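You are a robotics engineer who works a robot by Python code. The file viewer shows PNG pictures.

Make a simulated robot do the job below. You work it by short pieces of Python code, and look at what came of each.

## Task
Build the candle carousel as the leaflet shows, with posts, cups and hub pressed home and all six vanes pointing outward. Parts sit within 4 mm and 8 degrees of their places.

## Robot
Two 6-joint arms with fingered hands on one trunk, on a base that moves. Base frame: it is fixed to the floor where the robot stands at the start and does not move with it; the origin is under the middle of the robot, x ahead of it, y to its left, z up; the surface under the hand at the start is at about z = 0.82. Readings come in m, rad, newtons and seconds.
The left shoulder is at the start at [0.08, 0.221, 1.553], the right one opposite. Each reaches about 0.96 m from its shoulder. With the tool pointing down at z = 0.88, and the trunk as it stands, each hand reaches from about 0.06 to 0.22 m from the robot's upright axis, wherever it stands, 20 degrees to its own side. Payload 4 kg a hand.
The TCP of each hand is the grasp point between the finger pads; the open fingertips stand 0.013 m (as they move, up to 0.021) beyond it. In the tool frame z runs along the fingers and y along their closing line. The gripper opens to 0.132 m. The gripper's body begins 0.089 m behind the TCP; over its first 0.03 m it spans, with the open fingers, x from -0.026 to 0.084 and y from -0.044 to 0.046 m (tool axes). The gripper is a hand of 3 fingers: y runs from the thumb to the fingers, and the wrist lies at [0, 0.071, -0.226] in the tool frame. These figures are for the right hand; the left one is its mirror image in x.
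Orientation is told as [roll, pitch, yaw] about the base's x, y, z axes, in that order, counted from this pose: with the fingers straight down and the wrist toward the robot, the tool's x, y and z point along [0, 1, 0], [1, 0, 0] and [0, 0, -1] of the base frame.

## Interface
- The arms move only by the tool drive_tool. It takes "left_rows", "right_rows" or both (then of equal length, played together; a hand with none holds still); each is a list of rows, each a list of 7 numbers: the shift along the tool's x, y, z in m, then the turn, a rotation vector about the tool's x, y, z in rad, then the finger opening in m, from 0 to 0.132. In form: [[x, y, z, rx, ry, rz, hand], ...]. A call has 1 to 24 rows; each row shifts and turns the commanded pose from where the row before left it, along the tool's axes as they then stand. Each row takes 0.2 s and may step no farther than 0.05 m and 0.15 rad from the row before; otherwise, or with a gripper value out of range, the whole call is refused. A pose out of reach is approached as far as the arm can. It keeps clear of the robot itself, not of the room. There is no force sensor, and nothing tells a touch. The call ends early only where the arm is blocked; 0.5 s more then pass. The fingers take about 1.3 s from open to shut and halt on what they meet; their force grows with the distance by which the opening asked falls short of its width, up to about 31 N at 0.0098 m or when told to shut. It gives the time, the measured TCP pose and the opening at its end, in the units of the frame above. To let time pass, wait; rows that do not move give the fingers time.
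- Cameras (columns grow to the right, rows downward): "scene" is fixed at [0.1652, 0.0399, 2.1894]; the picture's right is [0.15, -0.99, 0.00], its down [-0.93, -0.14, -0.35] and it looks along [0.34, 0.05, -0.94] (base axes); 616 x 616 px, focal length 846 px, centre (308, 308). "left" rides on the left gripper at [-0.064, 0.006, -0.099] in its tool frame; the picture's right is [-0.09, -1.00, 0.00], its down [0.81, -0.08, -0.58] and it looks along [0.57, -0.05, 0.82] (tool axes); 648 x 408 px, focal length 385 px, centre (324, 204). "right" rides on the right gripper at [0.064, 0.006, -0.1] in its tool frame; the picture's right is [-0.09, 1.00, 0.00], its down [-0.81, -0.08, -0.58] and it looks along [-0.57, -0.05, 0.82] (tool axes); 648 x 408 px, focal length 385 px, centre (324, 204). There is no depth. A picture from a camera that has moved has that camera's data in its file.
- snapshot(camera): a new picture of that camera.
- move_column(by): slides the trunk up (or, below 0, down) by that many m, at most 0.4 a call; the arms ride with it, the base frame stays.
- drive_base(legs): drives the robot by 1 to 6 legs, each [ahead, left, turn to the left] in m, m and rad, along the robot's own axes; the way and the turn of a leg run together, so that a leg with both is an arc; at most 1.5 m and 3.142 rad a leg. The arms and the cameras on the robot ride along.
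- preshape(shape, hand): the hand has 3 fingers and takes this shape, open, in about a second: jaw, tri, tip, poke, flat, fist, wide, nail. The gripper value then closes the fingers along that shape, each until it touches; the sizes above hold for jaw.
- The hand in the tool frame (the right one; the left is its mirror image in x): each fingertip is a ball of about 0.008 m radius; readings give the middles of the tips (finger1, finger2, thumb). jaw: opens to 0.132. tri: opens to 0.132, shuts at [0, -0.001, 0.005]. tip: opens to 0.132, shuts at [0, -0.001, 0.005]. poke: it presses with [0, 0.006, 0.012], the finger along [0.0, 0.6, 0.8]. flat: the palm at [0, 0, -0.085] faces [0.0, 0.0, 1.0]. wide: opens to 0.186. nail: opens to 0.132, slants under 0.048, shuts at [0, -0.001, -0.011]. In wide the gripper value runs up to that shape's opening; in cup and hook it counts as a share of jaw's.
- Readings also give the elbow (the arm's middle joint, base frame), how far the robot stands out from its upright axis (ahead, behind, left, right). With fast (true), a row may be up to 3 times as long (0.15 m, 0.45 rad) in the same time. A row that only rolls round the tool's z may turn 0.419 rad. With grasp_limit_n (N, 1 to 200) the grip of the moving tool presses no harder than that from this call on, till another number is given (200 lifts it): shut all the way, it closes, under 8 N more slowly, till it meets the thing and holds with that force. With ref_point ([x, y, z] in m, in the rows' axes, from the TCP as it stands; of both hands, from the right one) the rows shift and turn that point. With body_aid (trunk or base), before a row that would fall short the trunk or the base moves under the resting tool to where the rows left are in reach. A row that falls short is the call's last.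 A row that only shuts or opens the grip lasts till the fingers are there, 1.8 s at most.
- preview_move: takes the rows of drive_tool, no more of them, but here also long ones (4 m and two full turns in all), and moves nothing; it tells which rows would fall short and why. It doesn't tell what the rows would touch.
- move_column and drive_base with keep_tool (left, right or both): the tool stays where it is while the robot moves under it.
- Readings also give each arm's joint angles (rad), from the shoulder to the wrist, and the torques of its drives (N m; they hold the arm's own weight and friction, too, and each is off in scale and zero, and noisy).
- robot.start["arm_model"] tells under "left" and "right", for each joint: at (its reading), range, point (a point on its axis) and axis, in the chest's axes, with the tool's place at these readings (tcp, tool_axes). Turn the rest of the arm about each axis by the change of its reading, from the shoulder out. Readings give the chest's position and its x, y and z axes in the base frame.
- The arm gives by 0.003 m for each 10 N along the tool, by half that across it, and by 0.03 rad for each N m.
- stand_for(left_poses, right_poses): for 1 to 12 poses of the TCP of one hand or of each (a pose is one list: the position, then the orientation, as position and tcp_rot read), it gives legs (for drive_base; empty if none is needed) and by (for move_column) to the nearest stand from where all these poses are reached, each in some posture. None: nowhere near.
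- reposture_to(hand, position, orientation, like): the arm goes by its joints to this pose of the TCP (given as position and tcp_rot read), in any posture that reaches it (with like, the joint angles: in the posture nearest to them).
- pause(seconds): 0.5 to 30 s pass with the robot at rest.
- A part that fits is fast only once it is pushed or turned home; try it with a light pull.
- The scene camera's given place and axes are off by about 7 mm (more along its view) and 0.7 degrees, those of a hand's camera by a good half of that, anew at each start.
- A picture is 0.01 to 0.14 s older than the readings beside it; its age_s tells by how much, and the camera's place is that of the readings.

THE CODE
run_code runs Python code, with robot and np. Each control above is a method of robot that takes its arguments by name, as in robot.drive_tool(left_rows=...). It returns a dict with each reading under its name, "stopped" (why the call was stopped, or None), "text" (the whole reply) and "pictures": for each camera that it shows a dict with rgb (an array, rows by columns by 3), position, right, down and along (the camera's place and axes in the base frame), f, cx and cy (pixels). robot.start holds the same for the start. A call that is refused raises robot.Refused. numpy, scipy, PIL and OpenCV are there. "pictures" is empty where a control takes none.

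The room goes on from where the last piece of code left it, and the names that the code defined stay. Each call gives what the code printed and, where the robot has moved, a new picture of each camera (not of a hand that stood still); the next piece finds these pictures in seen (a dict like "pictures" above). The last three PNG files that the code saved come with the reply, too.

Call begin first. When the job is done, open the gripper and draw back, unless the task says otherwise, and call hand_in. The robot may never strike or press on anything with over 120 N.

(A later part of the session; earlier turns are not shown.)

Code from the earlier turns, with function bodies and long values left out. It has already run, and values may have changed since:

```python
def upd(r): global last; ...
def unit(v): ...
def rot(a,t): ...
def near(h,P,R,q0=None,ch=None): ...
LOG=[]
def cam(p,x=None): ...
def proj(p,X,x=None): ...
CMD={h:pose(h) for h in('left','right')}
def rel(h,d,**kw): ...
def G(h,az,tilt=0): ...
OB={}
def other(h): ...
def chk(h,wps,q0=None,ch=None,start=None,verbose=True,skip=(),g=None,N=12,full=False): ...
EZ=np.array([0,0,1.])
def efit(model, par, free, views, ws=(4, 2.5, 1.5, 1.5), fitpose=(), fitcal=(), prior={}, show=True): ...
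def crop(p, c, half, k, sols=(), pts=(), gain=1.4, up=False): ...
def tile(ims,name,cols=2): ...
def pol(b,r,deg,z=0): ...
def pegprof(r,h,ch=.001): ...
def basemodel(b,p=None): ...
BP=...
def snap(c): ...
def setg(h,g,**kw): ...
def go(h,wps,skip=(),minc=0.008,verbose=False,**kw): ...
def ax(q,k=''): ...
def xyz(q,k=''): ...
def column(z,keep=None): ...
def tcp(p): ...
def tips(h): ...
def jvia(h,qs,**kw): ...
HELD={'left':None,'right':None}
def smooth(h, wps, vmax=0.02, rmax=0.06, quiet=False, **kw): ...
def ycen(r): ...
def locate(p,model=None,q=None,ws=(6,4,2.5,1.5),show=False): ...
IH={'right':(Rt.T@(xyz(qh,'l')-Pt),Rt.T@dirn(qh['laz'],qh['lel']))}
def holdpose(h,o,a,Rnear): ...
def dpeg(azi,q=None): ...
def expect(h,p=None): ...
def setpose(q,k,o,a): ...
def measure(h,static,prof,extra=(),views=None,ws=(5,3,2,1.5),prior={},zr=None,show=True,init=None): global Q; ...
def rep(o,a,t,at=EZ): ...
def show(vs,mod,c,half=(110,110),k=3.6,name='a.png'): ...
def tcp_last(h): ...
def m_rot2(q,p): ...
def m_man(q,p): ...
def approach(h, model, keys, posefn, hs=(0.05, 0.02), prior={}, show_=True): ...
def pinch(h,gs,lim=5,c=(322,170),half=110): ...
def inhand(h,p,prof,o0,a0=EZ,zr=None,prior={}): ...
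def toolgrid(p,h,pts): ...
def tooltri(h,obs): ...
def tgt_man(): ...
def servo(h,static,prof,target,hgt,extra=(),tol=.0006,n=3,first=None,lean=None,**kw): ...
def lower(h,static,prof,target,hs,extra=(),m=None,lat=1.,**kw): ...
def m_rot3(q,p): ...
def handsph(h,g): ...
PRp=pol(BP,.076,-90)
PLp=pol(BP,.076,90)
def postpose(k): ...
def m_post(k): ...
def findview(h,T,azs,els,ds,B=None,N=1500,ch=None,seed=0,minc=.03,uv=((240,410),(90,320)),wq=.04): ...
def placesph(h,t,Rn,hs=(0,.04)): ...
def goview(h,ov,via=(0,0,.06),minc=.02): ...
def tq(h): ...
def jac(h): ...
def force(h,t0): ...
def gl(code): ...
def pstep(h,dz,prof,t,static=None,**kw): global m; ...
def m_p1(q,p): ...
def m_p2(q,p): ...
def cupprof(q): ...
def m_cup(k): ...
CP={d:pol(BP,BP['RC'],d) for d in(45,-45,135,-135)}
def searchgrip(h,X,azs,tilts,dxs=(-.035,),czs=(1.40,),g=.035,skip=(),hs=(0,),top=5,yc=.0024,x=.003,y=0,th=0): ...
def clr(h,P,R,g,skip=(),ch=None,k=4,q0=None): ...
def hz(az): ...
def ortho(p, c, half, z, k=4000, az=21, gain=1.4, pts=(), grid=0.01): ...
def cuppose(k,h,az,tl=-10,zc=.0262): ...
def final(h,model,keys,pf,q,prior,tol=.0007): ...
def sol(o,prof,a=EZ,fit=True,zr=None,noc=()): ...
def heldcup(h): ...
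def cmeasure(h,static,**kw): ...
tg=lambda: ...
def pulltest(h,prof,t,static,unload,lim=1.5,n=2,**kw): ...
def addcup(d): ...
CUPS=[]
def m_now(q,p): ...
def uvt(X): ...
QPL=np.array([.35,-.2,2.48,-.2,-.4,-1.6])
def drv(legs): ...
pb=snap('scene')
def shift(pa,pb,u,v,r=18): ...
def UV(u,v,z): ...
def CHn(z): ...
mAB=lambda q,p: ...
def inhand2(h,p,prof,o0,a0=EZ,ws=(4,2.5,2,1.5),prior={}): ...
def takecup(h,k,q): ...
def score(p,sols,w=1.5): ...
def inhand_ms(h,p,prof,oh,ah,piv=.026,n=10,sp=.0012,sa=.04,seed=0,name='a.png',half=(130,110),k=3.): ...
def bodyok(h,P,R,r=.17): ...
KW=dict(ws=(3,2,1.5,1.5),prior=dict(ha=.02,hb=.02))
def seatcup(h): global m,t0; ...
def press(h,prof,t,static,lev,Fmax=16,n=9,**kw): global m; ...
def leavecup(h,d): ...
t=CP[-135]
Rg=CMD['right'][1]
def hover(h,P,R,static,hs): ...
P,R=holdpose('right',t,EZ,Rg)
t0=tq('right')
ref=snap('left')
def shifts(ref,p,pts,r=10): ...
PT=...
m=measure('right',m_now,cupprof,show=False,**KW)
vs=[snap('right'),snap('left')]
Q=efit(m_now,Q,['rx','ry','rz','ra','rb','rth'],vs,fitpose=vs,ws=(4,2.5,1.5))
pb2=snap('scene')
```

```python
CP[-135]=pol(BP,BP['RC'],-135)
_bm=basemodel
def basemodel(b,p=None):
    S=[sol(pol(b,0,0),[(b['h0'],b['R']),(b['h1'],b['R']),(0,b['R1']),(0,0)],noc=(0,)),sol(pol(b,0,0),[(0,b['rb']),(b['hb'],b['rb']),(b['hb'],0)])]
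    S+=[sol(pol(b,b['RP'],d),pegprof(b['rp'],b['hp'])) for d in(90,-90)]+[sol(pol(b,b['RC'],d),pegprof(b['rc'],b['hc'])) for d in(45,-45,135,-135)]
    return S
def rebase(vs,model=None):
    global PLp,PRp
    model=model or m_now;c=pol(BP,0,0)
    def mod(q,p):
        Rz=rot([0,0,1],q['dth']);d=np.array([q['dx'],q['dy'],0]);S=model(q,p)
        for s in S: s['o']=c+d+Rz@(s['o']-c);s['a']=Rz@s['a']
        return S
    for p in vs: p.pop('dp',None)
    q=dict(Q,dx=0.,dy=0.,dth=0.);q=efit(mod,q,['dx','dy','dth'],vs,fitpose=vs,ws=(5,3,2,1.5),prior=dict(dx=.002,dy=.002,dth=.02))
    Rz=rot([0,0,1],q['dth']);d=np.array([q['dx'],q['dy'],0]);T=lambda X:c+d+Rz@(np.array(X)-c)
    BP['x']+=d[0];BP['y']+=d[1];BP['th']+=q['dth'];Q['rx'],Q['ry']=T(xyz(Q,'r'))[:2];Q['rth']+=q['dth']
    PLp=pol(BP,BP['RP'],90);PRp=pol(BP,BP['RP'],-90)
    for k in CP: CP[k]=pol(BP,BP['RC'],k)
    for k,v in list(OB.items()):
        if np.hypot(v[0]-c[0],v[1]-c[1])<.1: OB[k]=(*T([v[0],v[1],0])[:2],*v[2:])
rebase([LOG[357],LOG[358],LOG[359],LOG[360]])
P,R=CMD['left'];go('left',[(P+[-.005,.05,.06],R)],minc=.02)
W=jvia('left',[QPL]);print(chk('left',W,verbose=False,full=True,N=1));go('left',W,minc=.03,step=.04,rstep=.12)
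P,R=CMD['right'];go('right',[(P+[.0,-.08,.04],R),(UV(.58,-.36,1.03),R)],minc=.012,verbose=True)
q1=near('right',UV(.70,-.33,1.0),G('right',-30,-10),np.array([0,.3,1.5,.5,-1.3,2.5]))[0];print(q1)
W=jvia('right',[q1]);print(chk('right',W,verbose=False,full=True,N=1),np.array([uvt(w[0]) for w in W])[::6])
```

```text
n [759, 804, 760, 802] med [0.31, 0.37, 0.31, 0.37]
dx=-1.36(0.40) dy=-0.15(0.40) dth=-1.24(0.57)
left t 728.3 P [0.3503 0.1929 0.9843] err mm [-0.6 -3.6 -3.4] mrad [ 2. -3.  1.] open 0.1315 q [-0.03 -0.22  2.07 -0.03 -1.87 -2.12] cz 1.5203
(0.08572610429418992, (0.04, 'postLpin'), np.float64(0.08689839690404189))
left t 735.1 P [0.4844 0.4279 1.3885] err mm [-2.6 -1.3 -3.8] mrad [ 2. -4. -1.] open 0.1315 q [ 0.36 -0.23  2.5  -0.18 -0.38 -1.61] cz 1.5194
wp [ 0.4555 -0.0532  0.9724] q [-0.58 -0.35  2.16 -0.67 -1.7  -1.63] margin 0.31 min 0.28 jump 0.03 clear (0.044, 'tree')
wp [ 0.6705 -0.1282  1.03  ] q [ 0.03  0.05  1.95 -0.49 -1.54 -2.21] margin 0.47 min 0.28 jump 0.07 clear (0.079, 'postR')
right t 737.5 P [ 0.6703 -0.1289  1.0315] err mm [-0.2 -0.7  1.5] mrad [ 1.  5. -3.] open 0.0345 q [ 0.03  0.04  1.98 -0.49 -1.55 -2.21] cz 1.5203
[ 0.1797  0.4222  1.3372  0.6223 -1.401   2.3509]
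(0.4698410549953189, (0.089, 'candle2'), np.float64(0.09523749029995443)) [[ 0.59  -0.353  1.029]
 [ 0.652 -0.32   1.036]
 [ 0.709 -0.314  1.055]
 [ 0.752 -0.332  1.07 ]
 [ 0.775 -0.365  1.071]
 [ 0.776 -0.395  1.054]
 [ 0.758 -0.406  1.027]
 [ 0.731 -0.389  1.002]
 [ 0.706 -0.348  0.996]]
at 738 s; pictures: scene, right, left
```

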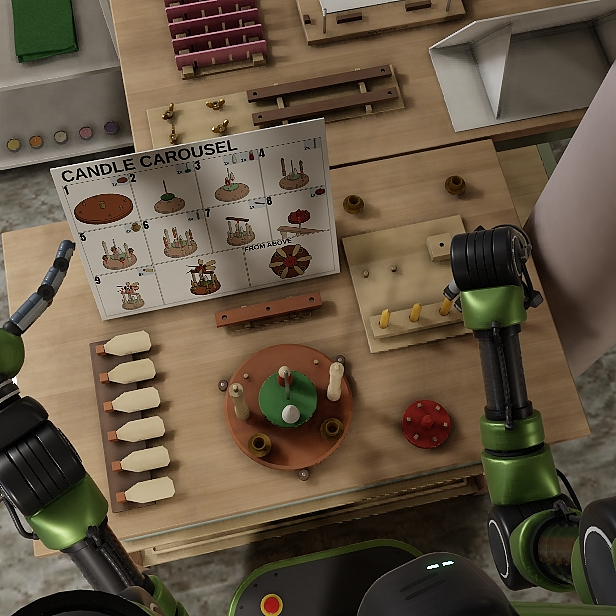

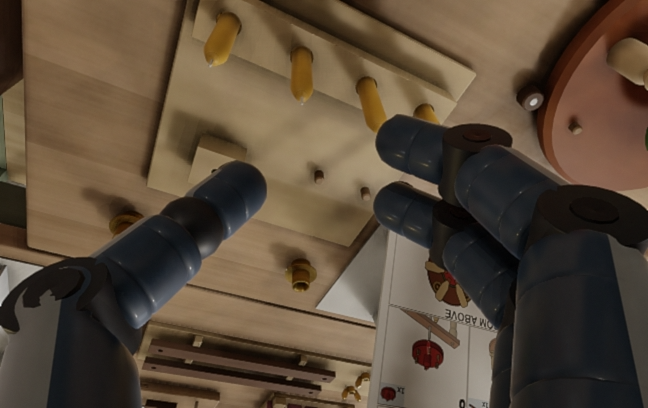

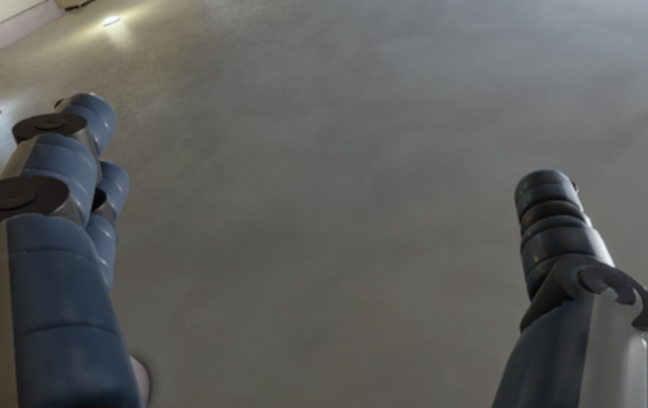

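```python
go('right',W,minc=.04,step=.04,rstep=.14)
for az in(-50,-45,-40,-35):
    Pg,Rg=cuppose('cA','right',az,zc=.0265)(Q);print(az,[clr('right',Pg+[0,0,dz],Rg,.036,('cupA',),ch=CHn(1.24),k=2) for dz in(0,.08)])
for az in(-60,-55,-50,-45):
    Pg,Rg=cuppose('cC','right',az,zc=.0265)(Q);print(az,[clr('right',Pg+[0,0,dz],Rg,.036,('cupC',),ch=CHn(1.24),k=2) for dz in(0,.08)])
for cz in(1.5,1.24): print(clr('right',UV(.72,-.35,.98),G('right',-40,-10),.036,ch=CHn(cz)))
```

```text
right t 749.4 P [ 0.772  -0.0567  1.0004] err mm [0.2 0.5 0.4] mrad [ 3. -1.  0.] open 0.0345 q [ 0.18  0.41  1.37  0.62 -1.42  2.36] cz 1.5186
-50 [(array([-0.  ,  0.88,  0.93,  0.36, -1.23,  2.85]), 0.15, [('table', 16), ('wedge8', 33)]), (array([-0.  ,  0.94,  1.04,  0.34, -1.39,  2.91]), 0.09, [('leaflet', 20), ('table', 96)])]
-45 [(array([ 0.  ,  0.9 ,  0.89,  0.41, -1.24,  2.76]), 0.25, [('table', 16), ('wedge8', 31)]), (array([ 0.  ,  0.96,  1.01,  0.39, -1.4 ,  2.83]), 0.17, [('leaflet', 19), ('wedge8', 95)])]
-40 [(array([ 0.01,  0.92,  0.85,  0.46, -1.26,  2.66]), 0.34, [('table', 16), ('wedge7', 29)]), (array([ 0.01,  0.98,  0.97,  0.44, -1.42,  2.74]), 0.26, [('leaflet', 19), ('wedge7', 95)])]
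-35 [(array([ 0.01,  0.95,  0.79,  0.5 , -1.28,  2.56]), 0.44, [('table', 16), ('wedge7', 27)]), (array([ 0.01,  1.  ,  0.92,  0.49, -1.44,  2.65]), 0.35, [('leaflet', 19), ('wedge7', 94)])]
-60 [(array([ 0.27,  0.93,  0.82,  0.42, -1.21,  2.73]), 0.27, [('table', 16), ('pillar', 46)]), (array([ 0.27,  0.99,  0.95,  0.4 , -1.38,  2.81]), 0.19, [('pillar', 46), ('table', 96)])]
-55 [(array([ 0.28,  0.96,  0.77,  0.47, -1.23,  2.64]), 0.37, [('table', 16), ('pillar', 43)]), (array([ 0.28,  1.01,  0.9 ,  0.45, -1.4 ,  2.72]), 0.28, [('pillar', 43), ('table', 96)])]
-50 [(array([ 0.28,  0.99,  0.71,  0.51, -1.25,  2.54]), 0.47, [('table', 16), ('pillar', 41)]), (array([ 0.28,  1.04,  0.86,  0.49, -1.41,  2.63]), 0.37, [('pillar', 41), ('table', 96)])]
-45 [(array([ 0.28,  1.03,  0.64,  0.56, -1.26,  2.44]), 0.56, [('table', 16), ('pillar', 40)]), (array([ 0.28,  1.06,  0.8 ,  0.53, -1.43,  2.54]), 0.46, [('pillar', 40), ('table', 96)])]
(array([ 0.2 ,  0.45,  1.29,  0.57, -1.3 ,  2.47]), 0.53, [('candle2', 88), ('candle3', 99), ('candle1', 100), ('pillar', 106)])
(array([ 0.2 ,  0.72,  1.65,  0.57, -1.84,  2.8 ]), 0.17, [('hub', 73), ('candle2', 88), ('candle3', 99), ('candle1', 100)])
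at 749 s; pictures: scene, right
```

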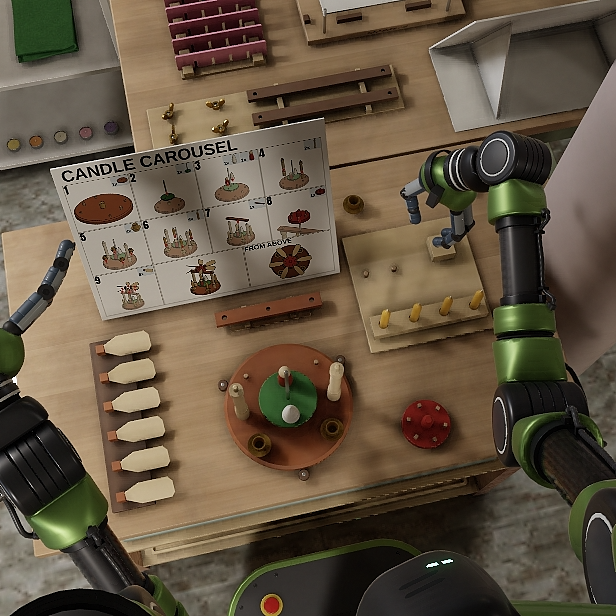

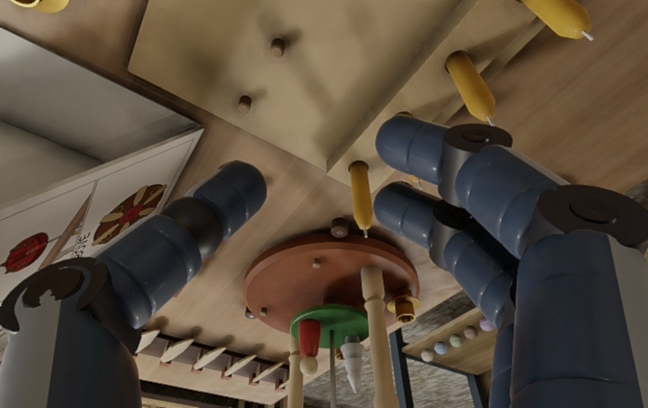

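```python
go('right',[(UV(.73,-.35,.98),G('right',-40,-10))],minc=.04)
column(1.25,'right')
pf=cuppose('cA','right',-42,zc=.0265);Pg,Rg=pf(Q)
print([clr('right',Pg+[0,0,dz],Rg,.036,('cupA','wedge'),k=2)[2] for dz in(0,.02,.035,.05,.06)])
go('right',[(Pg-hz(111)*.05+[0,0,.08],Rg),(Pg-hz(111)*.02+[0,0,.055],Rg)],minc=.025,step=.02,verbose=True)
Pg,Rg,q,p=approach('right',m_cup('cA'),['cAx','cAy','cAz'],pf,hs=(.05,.03),prior=dict(cAx=.004,cAy=.004,cAz=.003))
q,p=final('right',m_cup('cA'),['cAx','cAy','cAz'],pf,q,dict(cAx=.003,cAy=.003,cAz=.002))
tile([crop(p,(324,160),(160,130),3.,m_cup('cA')(q,p))],'a.png',1)
```

```text
right t 750.5 P [ 0.8053 -0.0661  0.9813] err mm [-1.6 -1.   1.3] mrad [3. 5. 2.] open 0.0345 q [ 0.2   0.46  1.23  0.58 -1.26  2.44] cz 1.5186
left t 754.8 P [0.4845 0.4262 1.1219] err mm [-2.5 -3.  -4.9] mrad [ 4. -5. -2.] open 0.1315 q [ 0.36 -0.23  2.5  -0.18 -0.38 -1.61] cz 1.2531
right t 754.8 P [ 0.8057 -0.0657  0.9813] err mm [-1.2 -0.6  1.3] mrad [0. 3. 3.] open 0.0345 q [ 0.2   0.71  1.63  0.57 -1.81  2.79] cz 1.2531
[[('table', 16), ('leaflet', 39)], [('leaflet', 32), ('table', 36)], [('leaflet', 27), ('table', 51)], [('leaflet', 24), ('table', 66)], [('leaflet', 22), ('table', 76)]]
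wp [0.8985 0.024  0.9298] q [ 0.08  0.97  0.95  0.46 -1.41  2.69] margin 0.31 min 0.23 jump 0.08 clear (0.068, 'cupA')
wp [0.8877 0.052  0.9048] q [ 0.04  0.94  0.93  0.44 -1.35  2.71] margin 0.29 min 0.23 jump 0.08 clear (0.039, 'cupA')
right t 757.2 P [0.8867 0.052  0.9049] err mm [-1.   0.   0.1] mrad [ 1.  1. -1.] open 0.0345 q [ 0.04  0.92  0.99  0.44 -1.37  2.73] cz 1.2532
n [232] med [0.28]
cAx=876.26(0.09) cAy=67.61(0.10) cAz=819.67(0.25)
off [ 3.1871 -0.0031  0.7993]
n [255] med [0.26]
cAx=878.68(0.08) cAy=66.99(0.08) cAz=819.96(0.19)
off [1.2472 0.6693 0.2177]
to go [  0.5   0.1 -30.3]
to go [-0.7 -0.8 -1.2]
to go [-0.4  0.3  0.4]
at 762 s; pictures: scene, right, left, a.png
```

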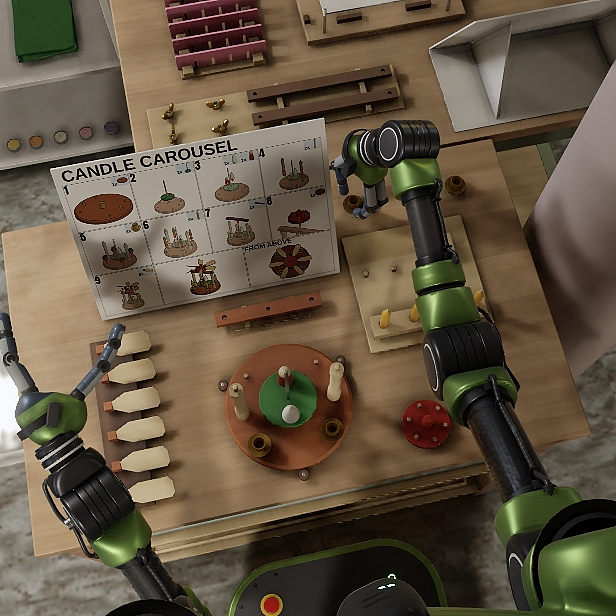

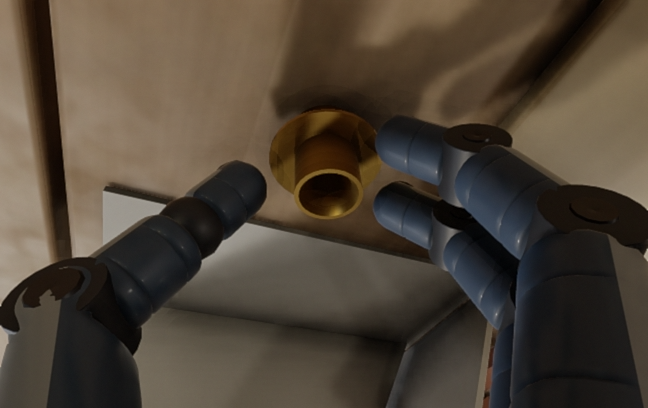

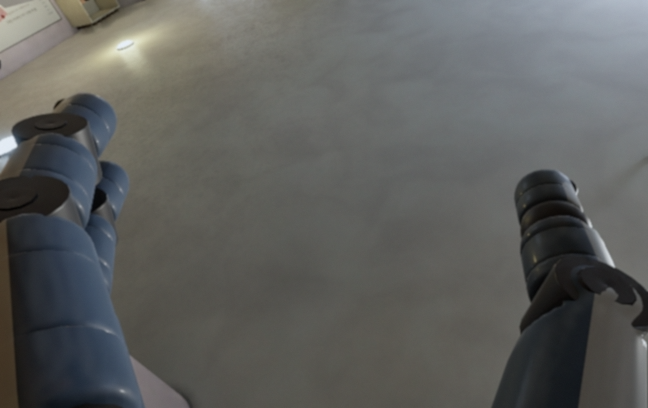

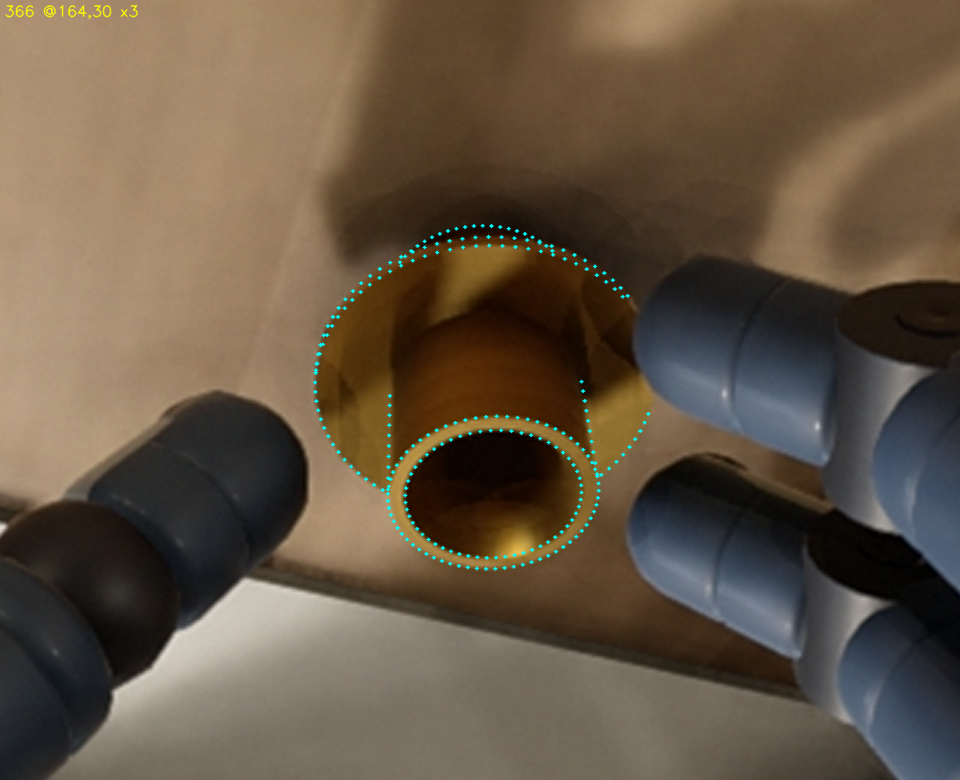

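```python
IHC=(np.array([.003,.001,.031]),unit([-.13,.05,-.99]))
def takecup(h,k,q):
    pinch(h,(.026,.020,.0165,.013,.009),lim=5)
    setg(h,.004,grasp_limit_n=10);upd(robot.pause(seconds=.5));tips(h)
    smooth(h,[(CMD[h][0]+[0,0,.015],CMD[h][1])],vmax=.004)
    p2=snap(h);qq,mod=inhand_ms(h,p2,cupprof,*IHC);heldcup(h);OB.pop('cup'+k[1])
    return qq
qq=takecup('right','cA',q)
assert qq['hz']>.83
P,R=CMD['right'];go('right',[(P-hz(111)*.04+[0,0,.04],R),(P-hz(111)*.09+[0,0,.10],R),(UV(.73,-.35,.985),G('right',-35,-10))],minc=.01,step=.015,verbose=True)
column(1.48,'right')
t=CP[45]
for az in(35,40,45,50,55):
    Rn=G('right',az,-10)@rot([1,0,0],-.035);print(az,[clr('right',*holdpose('right',t+[0,0,hh],EZ,Rn),.035,('base','peg45'),k=3) for hh in(0,.04)])
```

```text
right open 0.0276 tips [[11.5, 20.9, 5.2], [-11.4, 21.1, 4.7], [0.2, -22.0, 3.9]]
right open 0.0187 tips [[12.5, 18.4, 6.6], [-11.9, 17.8, 6.8], [-0.4, -18.9, 3.6]]
right open 0.0163 tips [[12.2, 16.2, 6.2], [-11.7, 15.5, 5.5], [-0.2, -18.7, 4.4]]
right open 0.0152 tips [[11.9, 14.3, 5.0], [-12.5, 15.0, 5.3], [-0.3, -16.4, 3.8]]
right open 0.0152 tips [[11.9, 14.3, 5.0], [-12.5, 15.0, 5.3], [-0.3, -16.4, 3.8]]
right open 0.0146 tips [[12.5, 13.0, 4.1], [-12.5, 14.3, 4.5], [-0.6, -14.6, 2.8]]
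right t 771.4 P [0.8803 0.0699 0.8671] err mm [-1.3  1.6  2.1] mrad [ 1. -0.  1.] open 0.0146 q [ 0.01  0.89  0.93  0.44 -1.28  2.71] cz 1.2532
scores [0.73 0.66 0.58 0.48 0.4  0.37 0.36 0.32 0.27 0.2 ] in hand [ 3.1087  0.552  30.3975] [-0.1469  0.0386 -0.9884]
wp [0.896 0.031 0.905] q [ 0.07  0.95  0.92  0.46 -1.36  2.68] margin 0.32 min 0.31 jump 0.06 clear (0.019, 'table')
wp [ 0.9139 -0.0157  0.965 ] q [ 0.15  1.02  0.95  0.49 -1.48  2.66] margin 0.34 min 0.31 jump 0.06 clear (0.061, 'table')
wp [ 0.8069 -0.0651  0.985 ] q [ 0.2   0.74  1.58  0.61 -1.83  2.72] margin 0.18 min 0.18 jump 0.07 clear (0.09, 'hub')
right t 775.5 P [ 0.806  -0.0644  0.9859] err mm [-0.9  0.7  0.9] mrad [-3. -0. -0.] open 0.0146 q [ 0.21  0.73  1.61  0.61 -1.84  2.73] cz 1.2532
left t 779.4 P [0.4838 0.4254 1.3466] err mm [-3.2 -3.8 -3.2] mrad [ 4. -4. -1.] open 0.1315 q [ 0.36 -0.23  2.5  -0.18 -0.38 -1.61] cz 1.4762
right t 779.4 P [ 0.806  -0.0642  0.9845] err mm [-0.9  0.9 -0.5] mrad [-3. -0. -0.] open 0.0145 q [ 0.2   0.49  1.32  0.6  -1.4   2.43] cz 1.4762
35 [(array([-0.5 ,  0.44,  1.09,  0.67, -1.49,  1.84]), 0.52, [('rotor', 7), ('man', 15), ('postL', 20)]), (array([-0.5 ,  0.42,  1.22,  0.67, -1.59,  1.91]), 0.42, [('man', 15), ('rotor', 23), ('postL', 32)])]
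40 [(array([-0.51,  0.46,  1.06,  0.67, -1.53,  1.76]), 0.47, [('rotor', 9), ('man', 17), ('postL', 20)]), (array([-0.51,  0.44,  1.19,  0.67, -1.63,  1.84]), 0.38, [('man', 17), ('rotor', 23), ('postL', 31)])]
45 [(array([-0.51,  0.48,  1.02,  0.67, -1.58,  1.69]), 0.43, [('rotor', 11), ('man', 20), ('postL', 21)]), (array([-0.51,  0.46,  1.17,  0.67, -1.68,  1.77]), 0.33, [('man', 20), ('rotor', 24), ('postL', 28)])]
50 [(array([-0.52,  0.5 ,  0.99,  0.66, -1.62,  1.62]), 0.39, [('rotor', 13), ('postL', 22), ('man', 23)]), (array([-0.52,  0.48,  1.14,  0.67, -1.72,  1.7 ]), 0.29, [('man', 23), ('rotor', 23), ('postL', 24)])]
55 [(array([-0.52,  0.52,  0.96,  0.65, -1.66,  1.55]), 0.35, [('rotor', 15), ('postL', 20), ('table', 25)]), (array([-0.52,  0.5 ,  1.11,  0.66, -1.76,  1.63]), 0.25, [('postL', 20), ('rotor', 23), ('man', 25)])]
at 779 s; pictures: scene, right, left, a.png
```

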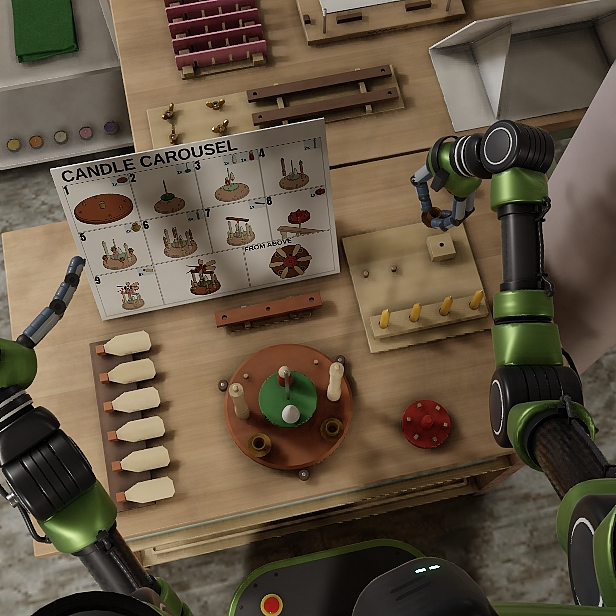

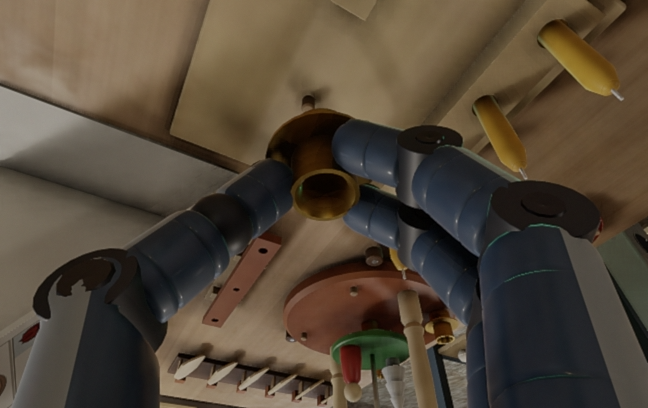

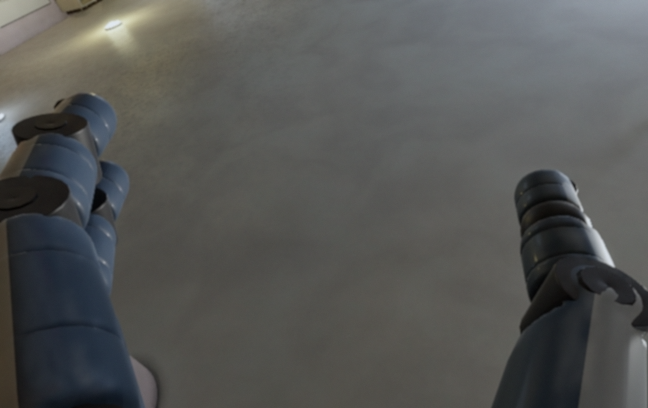

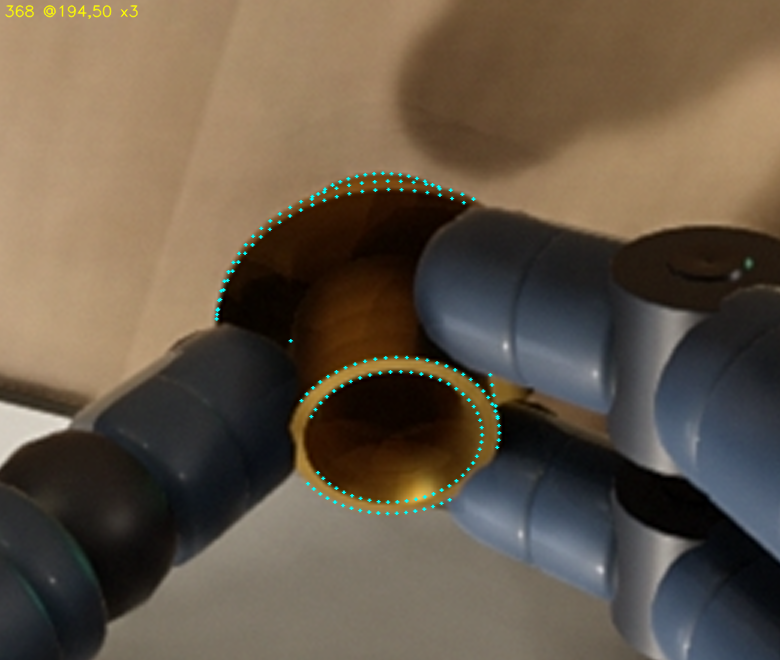

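```python
Rn=G('right',50,-10)@rot([1,0,0],-.035)
ov=findview('left',t+[0,0,.008],(-90,-25),(12,38),(.18,.28),B=placesph('right',t,Rn),N=3500,minc=.028,uv=((230,420),(50,300)),wq=.01)
ov=[o for o in ov if bodyok('left',o[1],o[2])>0]
goview('left',ov,minc=.028)
W=[holdpose('right',x,EZ,G('right',az,-10)) for x,az in[(UV(.62,-.28,.97),0),(UV(.60,-.16,.95),25),(UV(.59,-.06,.93),45)]]+[holdpose('right',t+hz(50)*.012+[0,0,.06],EZ,Rn)]
print(chk('right',W,full=True))
p=locate(snap('left'),m_now,show=True);tile([crop(p,(324,204),(324,204),1.25,m_now(Q,p))],'a.png',1)
```

```text
0.04 [0.4338 0.2274 0.9308] [ 0.07 -0.27  2.05  0.09 -1.33 -2.09] (0.032, 'other') (-25, 33, 0.24, 385, 175)
0.03 [0.4273 0.2693 0.9509] [ 0.19 -0.25  2.09  0.28 -1.23 -2.73] (0.053, 'other') (-42, 35, 0.27, 376, 159)
0.02 [0.4903 0.3214 0.9659] [ 0.36  0.19  1.53  0.63 -1.57 -2.69] (0.046, 'other') (-67, 29, 0.28, 381, 56)
view (-42, 35, 0.27, 376, 159) (0.08280794908254974, (0.044, 'postL'), np.float64(0.09371149607869672))
left t 786.3 P [0.4267 0.2668 0.9484] err mm [-0.6 -2.5 -2.5] mrad [ 1. -7. -0.] open 0.1315 q [ 0.19 -0.28  2.11  0.28 -1.21 -2.74] cz 1.4761
wp [ 0.6806 -0.0375  1.0005] q [ 0.08  0.32  1.63  0.69 -1.81  2.13] margin 0.2 min 0.2 jump 0.04 clear (0.055, 'candle1')
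wp [0.618  0.0678 0.9805] q [-0.18  0.35  1.53  0.7  -1.86  1.96] margin 0.15 min 0.15 jump 0.04 clear (0.047, 'candle0')
wp [0.5721 0.1576 0.9605] q [-0.39  0.45  1.31  0.69 -1.85  1.77] margin 0.15 min 0.15 jump 0.04 clear (0.024, 'man')
wp [0.5354 0.2118 0.9338] q [-0.52  0.51  1.14  0.67 -1.75  1.72] margin 0.26 min 0.15 jump 0.04 clear (0.022, 'man')
(0.14951416454317457, (0.022, 'man'), np.float64(0.03676318027110992))
n [1283] med [0.41]
at 786 s; pictures: scene, left, a.png
```

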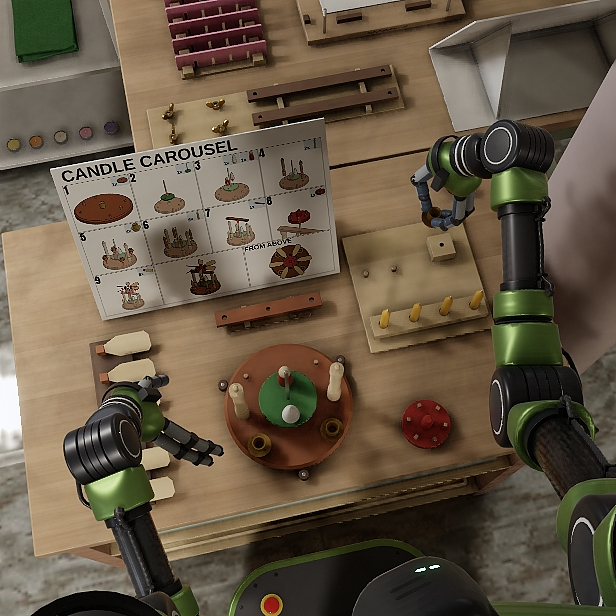

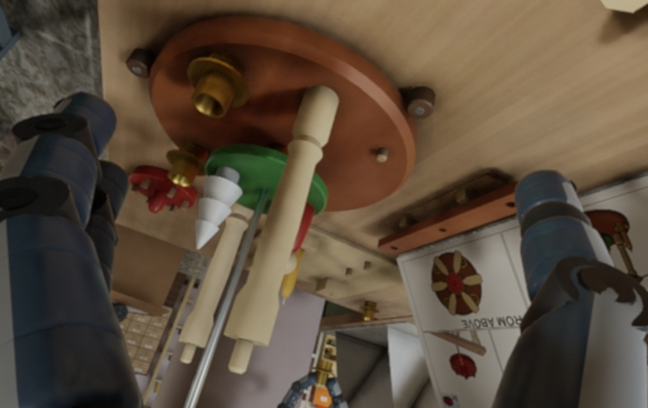

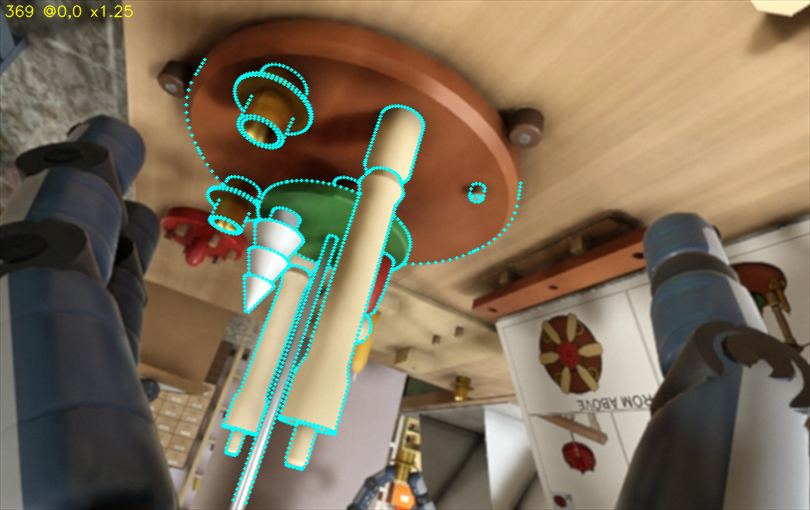

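```python
W=[holdpose('right',x,EZ,G('right',az,-10)) for x,az in[(UV(.62,-.28,.97),0),(UV(.615,-.16,.95),25),(UV(.61,-.06,.94),45),(UV(.595,-.0,.925),50)]]+[holdpose('right',t+hz(50)*.012+[0,0,.06],EZ,Rn)]
go('right',W,verbose=True,minc=.02,step=.02,rstep=.08)
smooth('right',[holdpose('right',t+[0,0,.028],EZ,Rn)],vmax=.01)
m=measure('right',m_now,cupprof,**KW);print(IH['right'])
m=servo('right',m_now,cupprof,tg,.013,first=m,tol=.0005,**KW);print(IH['right'])
show(m[2],m[3],t+[0,0,.02],half=(75,75),k=5.)
```

```text
wp [ 0.6806 -0.0375  1.0005] q [ 0.08  0.32  1.63  0.69 -1.81  2.13] margin 0.2 min 0.2 jump 0.04 clear (0.055, 'candle1')
wp [0.632  0.0732 0.9805] q [-0.18  0.39  1.47  0.7  -1.84  1.94] margin 0.16 min 0.16 jump 0.04 clear (0.047, 'candle0')
wp [0.5908 0.1648 0.9705] q [-0.38  0.51  1.25  0.69 -1.86  1.76] margin 0.15 min 0.15 jump 0.04 clear (0.046, 'man')
wp [0.5551 0.2154 0.9555] q [-0.49  0.56  1.12  0.67 -1.78  1.73] margin 0.23 min 0.15 jump 0.04 clear (0.042, 'man')
wp [0.5354 0.2118 0.9338] q [-0.52  0.51  1.14  0.67 -1.75  1.72] margin 0.26 min 0.15 jump 0.04 clear (0.037, 'postL')
right t 793.3 P [0.5365 0.2134 0.9348] err mm [1.1 1.6 1. ] mrad [-1. -4. -2.] open 0.0141 q [-0.52  0.5   1.18  0.67 -1.75  1.73] cz 1.4769
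right t 795.0 P [0.5274 0.2035 0.9032] err mm [-0.3  0.9  1.4] mrad [-1. -4. -2.] open 0.014 q [-0.52  0.46  1.14  0.66 -1.7   1.69] cz 1.4769
n [807, 1343] med [0.37, 0.47]
hx=527.15(0.12) hy=200.11(0.10) hz=872.69(0.09) ha=-17.35(3.56) hb=23.39(3.77)
(array([0.0031, 0.001 , 0.03  ]), array([-0.138 ,  0.0113, -0.9904]))
height 29.3 lateral [-0.98 -0.27  0.  ] tilt mrad [-17.  23.]
height 12.8 lateral [1.62 0.57 0.  ] tilt mrad [-2.  1.]
height 13.0 lateral [-1.04  0.09  0.  ] tilt mrad [13. -0.]
height 12.5 lateral [-0.15  0.1   0.  ] tilt mrad [4. 2.]
(array([0.0028, 0.0007, 0.0304]), array([-0.1299,  0.0202, -0.9913]))
at 798 s; pictures: scene, right, a.png
```

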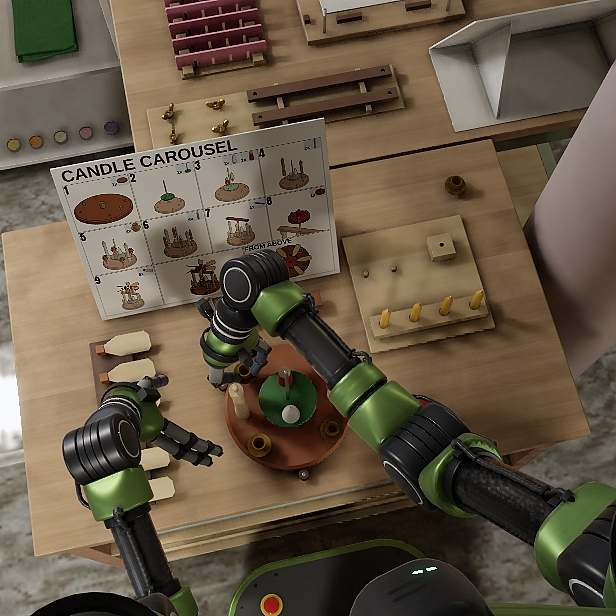

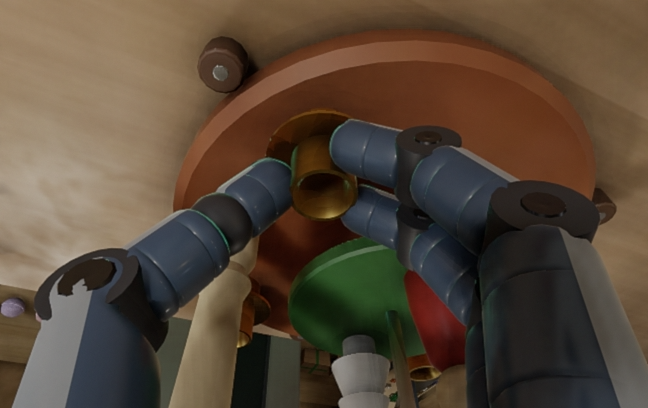

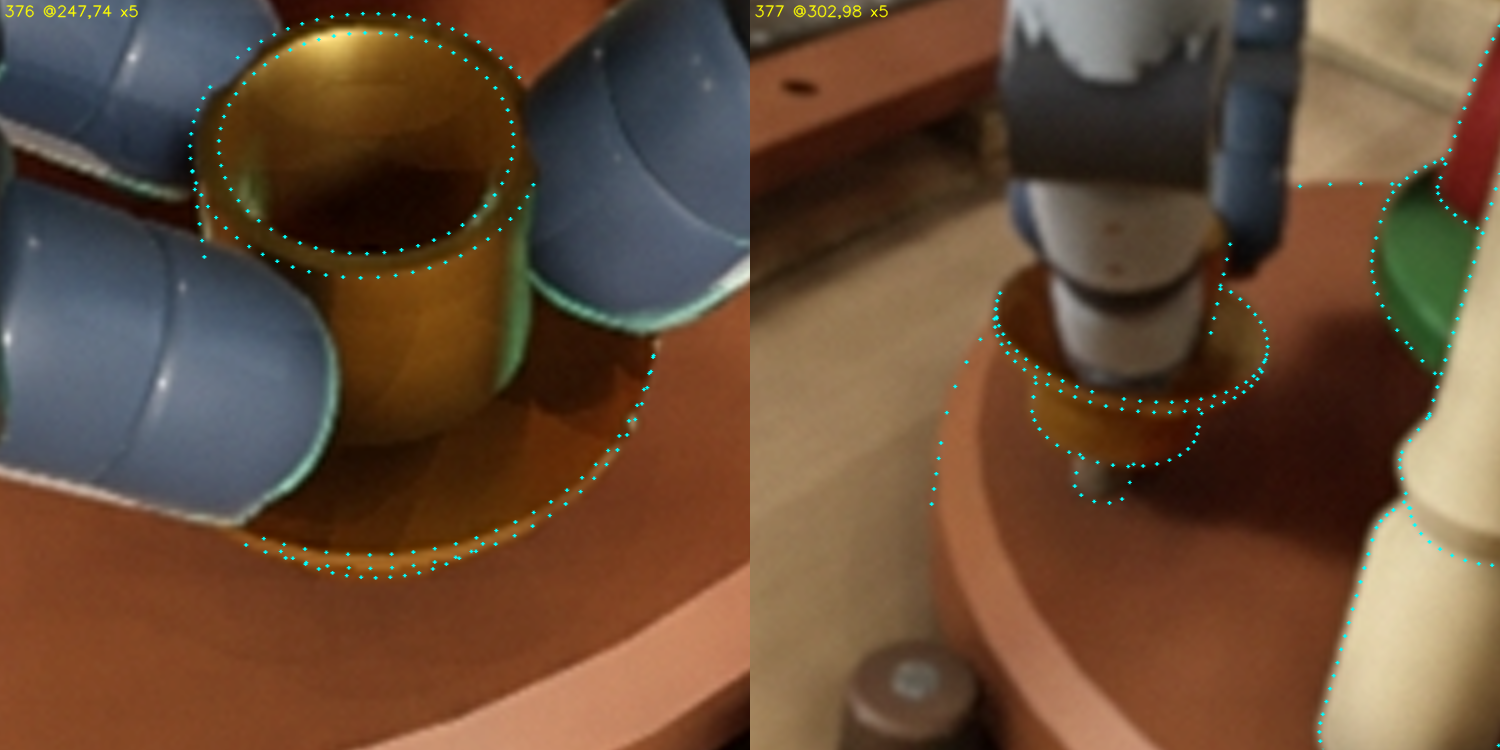

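```python
def seatcup(h):
    global m,t0
    t0=tq(h)
    m=lower(h,m_now,cupprof,tg,(.009,.006,.003),m=m,**KW)
    if m[0][2]-t[2]>.0045: print('NOT ON');return False
    setg(h,0.0,grasp_limit_n=14);upd(robot.pause(seconds=.5));t0=tq(h)
    press(h,cupprof,t,m_now,.018,**KW)
    print('pull');pulltest(h,cupprof,t,m_now,.005,lim=1.2,n=4,**KW)
    return True
ok=seatcup('right')
show(m[2],m[3],t+[0,0,.02],half=(75,75),k=5.)
```

```text
height 9.3 lateral [ 0.41 -1.1   0.  ] tilt mrad [29.  3.]
   in hand [ 2.3382  0.6445 30.3926] [-0.1121  0.0408 -0.9929] rotor [ -0.2  -4.8 197.7]
height 7.1 lateral [-0.16 -0.71  0.  ] tilt mrad [31. -0.]
   in hand [ 2.4605  0.5937 30.2158] [-0.1145  0.0446 -0.9924] rotor [ -0.2  -4.8 197.7]
height 3.0 lateral [ 0.11 -0.47  0.  ] tilt mrad [38.  2.]
   in hand [ 2.1433  0.4827 30.4551] [-0.1063  0.0485 -0.9931] rotor [ -0.2  -4.8 197.7]
height 1.3 lateral [-0.56 -0.46  0.  ] tilt mrad [ 25. -16.]
  cmd z 872.9 tcp z 874.8 in hand [ 2.5  0.3 30.1] F [-0.6  0.5 -2. ]
height 0.0 lateral [-0.15 -0.56  0.  ] tilt mrad [ 8. -0.]
  cmd z 870.9 tcp z 873.5 in hand [ 2.7  1.1 30. ] F [-3.1 -1.  -3.2]
height -0.1 lateral [ 0.72 -0.32  0.  ] tilt mrad [-7.  8.]
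  cmd z 868.9 tcp z 873.0 in hand [ 2.8  1.6 29.7] F [-3.7  1.  -7.5]
height -0.0 lateral [ 0.82 -0.25  0.  ] tilt mrad [-11.   8.]
  cmd z 866.9 tcp z 872.7 in hand [ 2.9  1.6 29.3] F [ -3.3   2.3 -11.6]
height -0.0 lateral [ 0.76 -0.35  0.  ] tilt mrad [-9. 14.]
  cmd z 864.9 tcp z 872.4 in hand [ 2.6  1.7 29.1] F [ -1.6   2.7 -15.7]
height -0.1 lateral [ 0.58 -0.37  0.  ] tilt mrad [-3. 15.]
  cmd z 862.9 tcp z 872.2 in hand [ 2.4  1.7 28.9] F [ -0.7   4.6 -20.7]
pull
right open 0.015 tips [[12.3, 12.3, 4.2], [-12.4, 14.9, 4.6], [0.7, -16.2, 4.0]]
height -0.1 lateral [ 0.55 -0.29  0.  ] tilt mrad [ 1. 12.]
  cmd z 869.4 tcp z 873.0 in hand [ 2.1  1.5 29.7] F [-3.1  0.2 -6.2]
height -0.1 lateral [ 0.41 -0.49  0.  ] tilt mrad [ 2. 15.]
  cmd z 870.9 tcp z 873.2 in hand [ 2.3  1.6 30. ] F [-3.2 -1.5 -3.8]
height -0.1 lateral [-0.13 -0.59  0.  ] tilt mrad [26. 10.]
  cmd z 872.4 tcp z 874.1 in hand [ 2.1  0.7 30.8] F [-1.1 -0.7 -2.1]
height 0.8 lateral [0.17 0.01 0.  ] tilt mrad [-12.  -7.]
  cmd z 873.9 tcp z 874.9 in hand [ 3.5  1.  30.7] F [-0.9 -1.  -0.5]
at 810 s; pictures: scene, right, a.png
```

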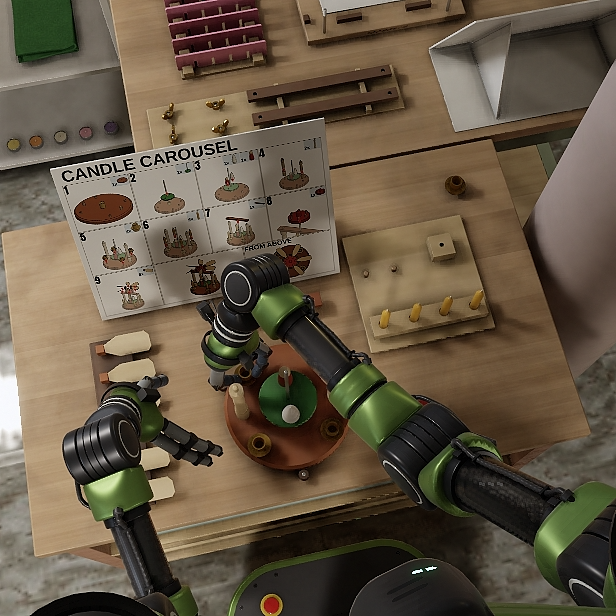

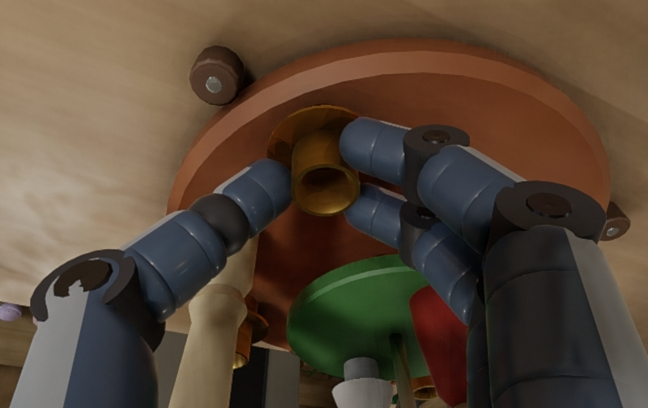

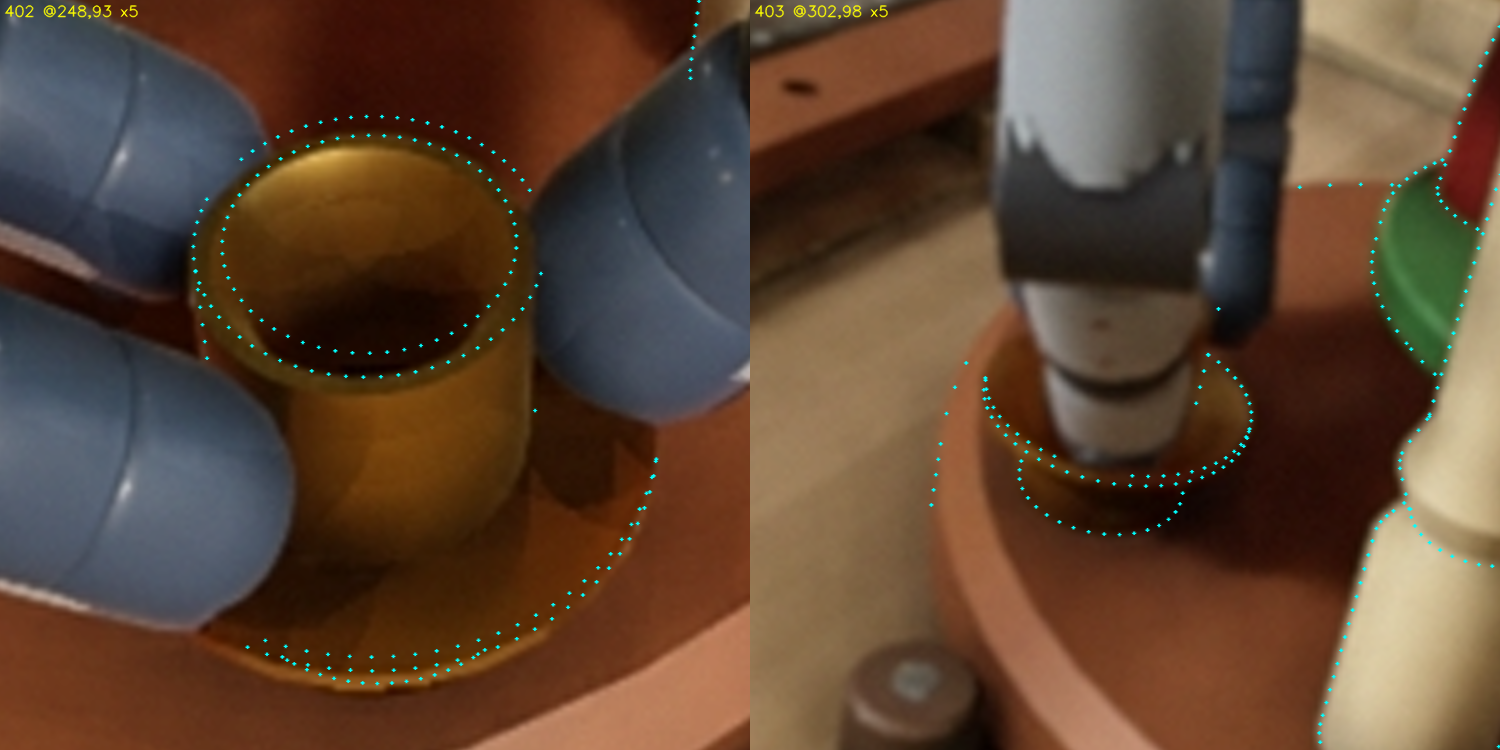

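```python
def seated_or_not(h,prof,t,static,**kw):
    vs=[snap(h),snap(other(h))];out=[]
    for ini in((t,EZ),(t+[0,0,.001],EZ),(t+[0,0,.002],EZ),(t+[0,0,.003],EZ)):
        mm=measure(h,static,prof,views=vs,show=False,init=ini,**kw);S=[sol(mm[0],prof(Q),mm[1])]
        out.append((np.mean([score(p,S) for p in vs]),mm))
    out.sort(key=lambda x:-x[0]);mm=out[0][1];setpose(Q,'h',mm[0],mm[1]);Pt,Rt=tcp(vs[0]);IH[h]=(Rt.T@(mm[0]-Pt),Rt.T@mm[1])
    print('scores',np.round([o[0] for o in out],2),'tcp z %.1f'%(Pt[2]*1e3),end=' ');rep(mm[0],mm[1],t);return mm
m=seated_or_not('right',cupprof,t,m_now,**KW)
rel('right',[0,0,.002],step=.001,quiet=True)
m=seated_or_not('right',cupprof,t,m_now,**KW);print(force('right',t0));tips('right')
show(m[2],m[3],t+[0,0,.02],half=(75,75),k=5.)
```

```text
scores [0.57 0.46 0.41 0.39] tcp z 875.0 height -0.0 lateral [ 0.44 -0.3   0.  ] tilt mrad [2. 9.]
scores [0.54 0.49 0.44 0.44] tcp z 876.7 height -0.1 lateral [ 0.34 -0.31  0.  ] tilt mrad [6. 2.]
[-1.4833  0.1125 -0.5603]
right open 0.0148 tips [[12.8, 14.8, 5.8], [-12.6, 14.2, 5.3], [0.1, -15.5, 3.8]]
at 810 s; pictures: scene, a.png
```

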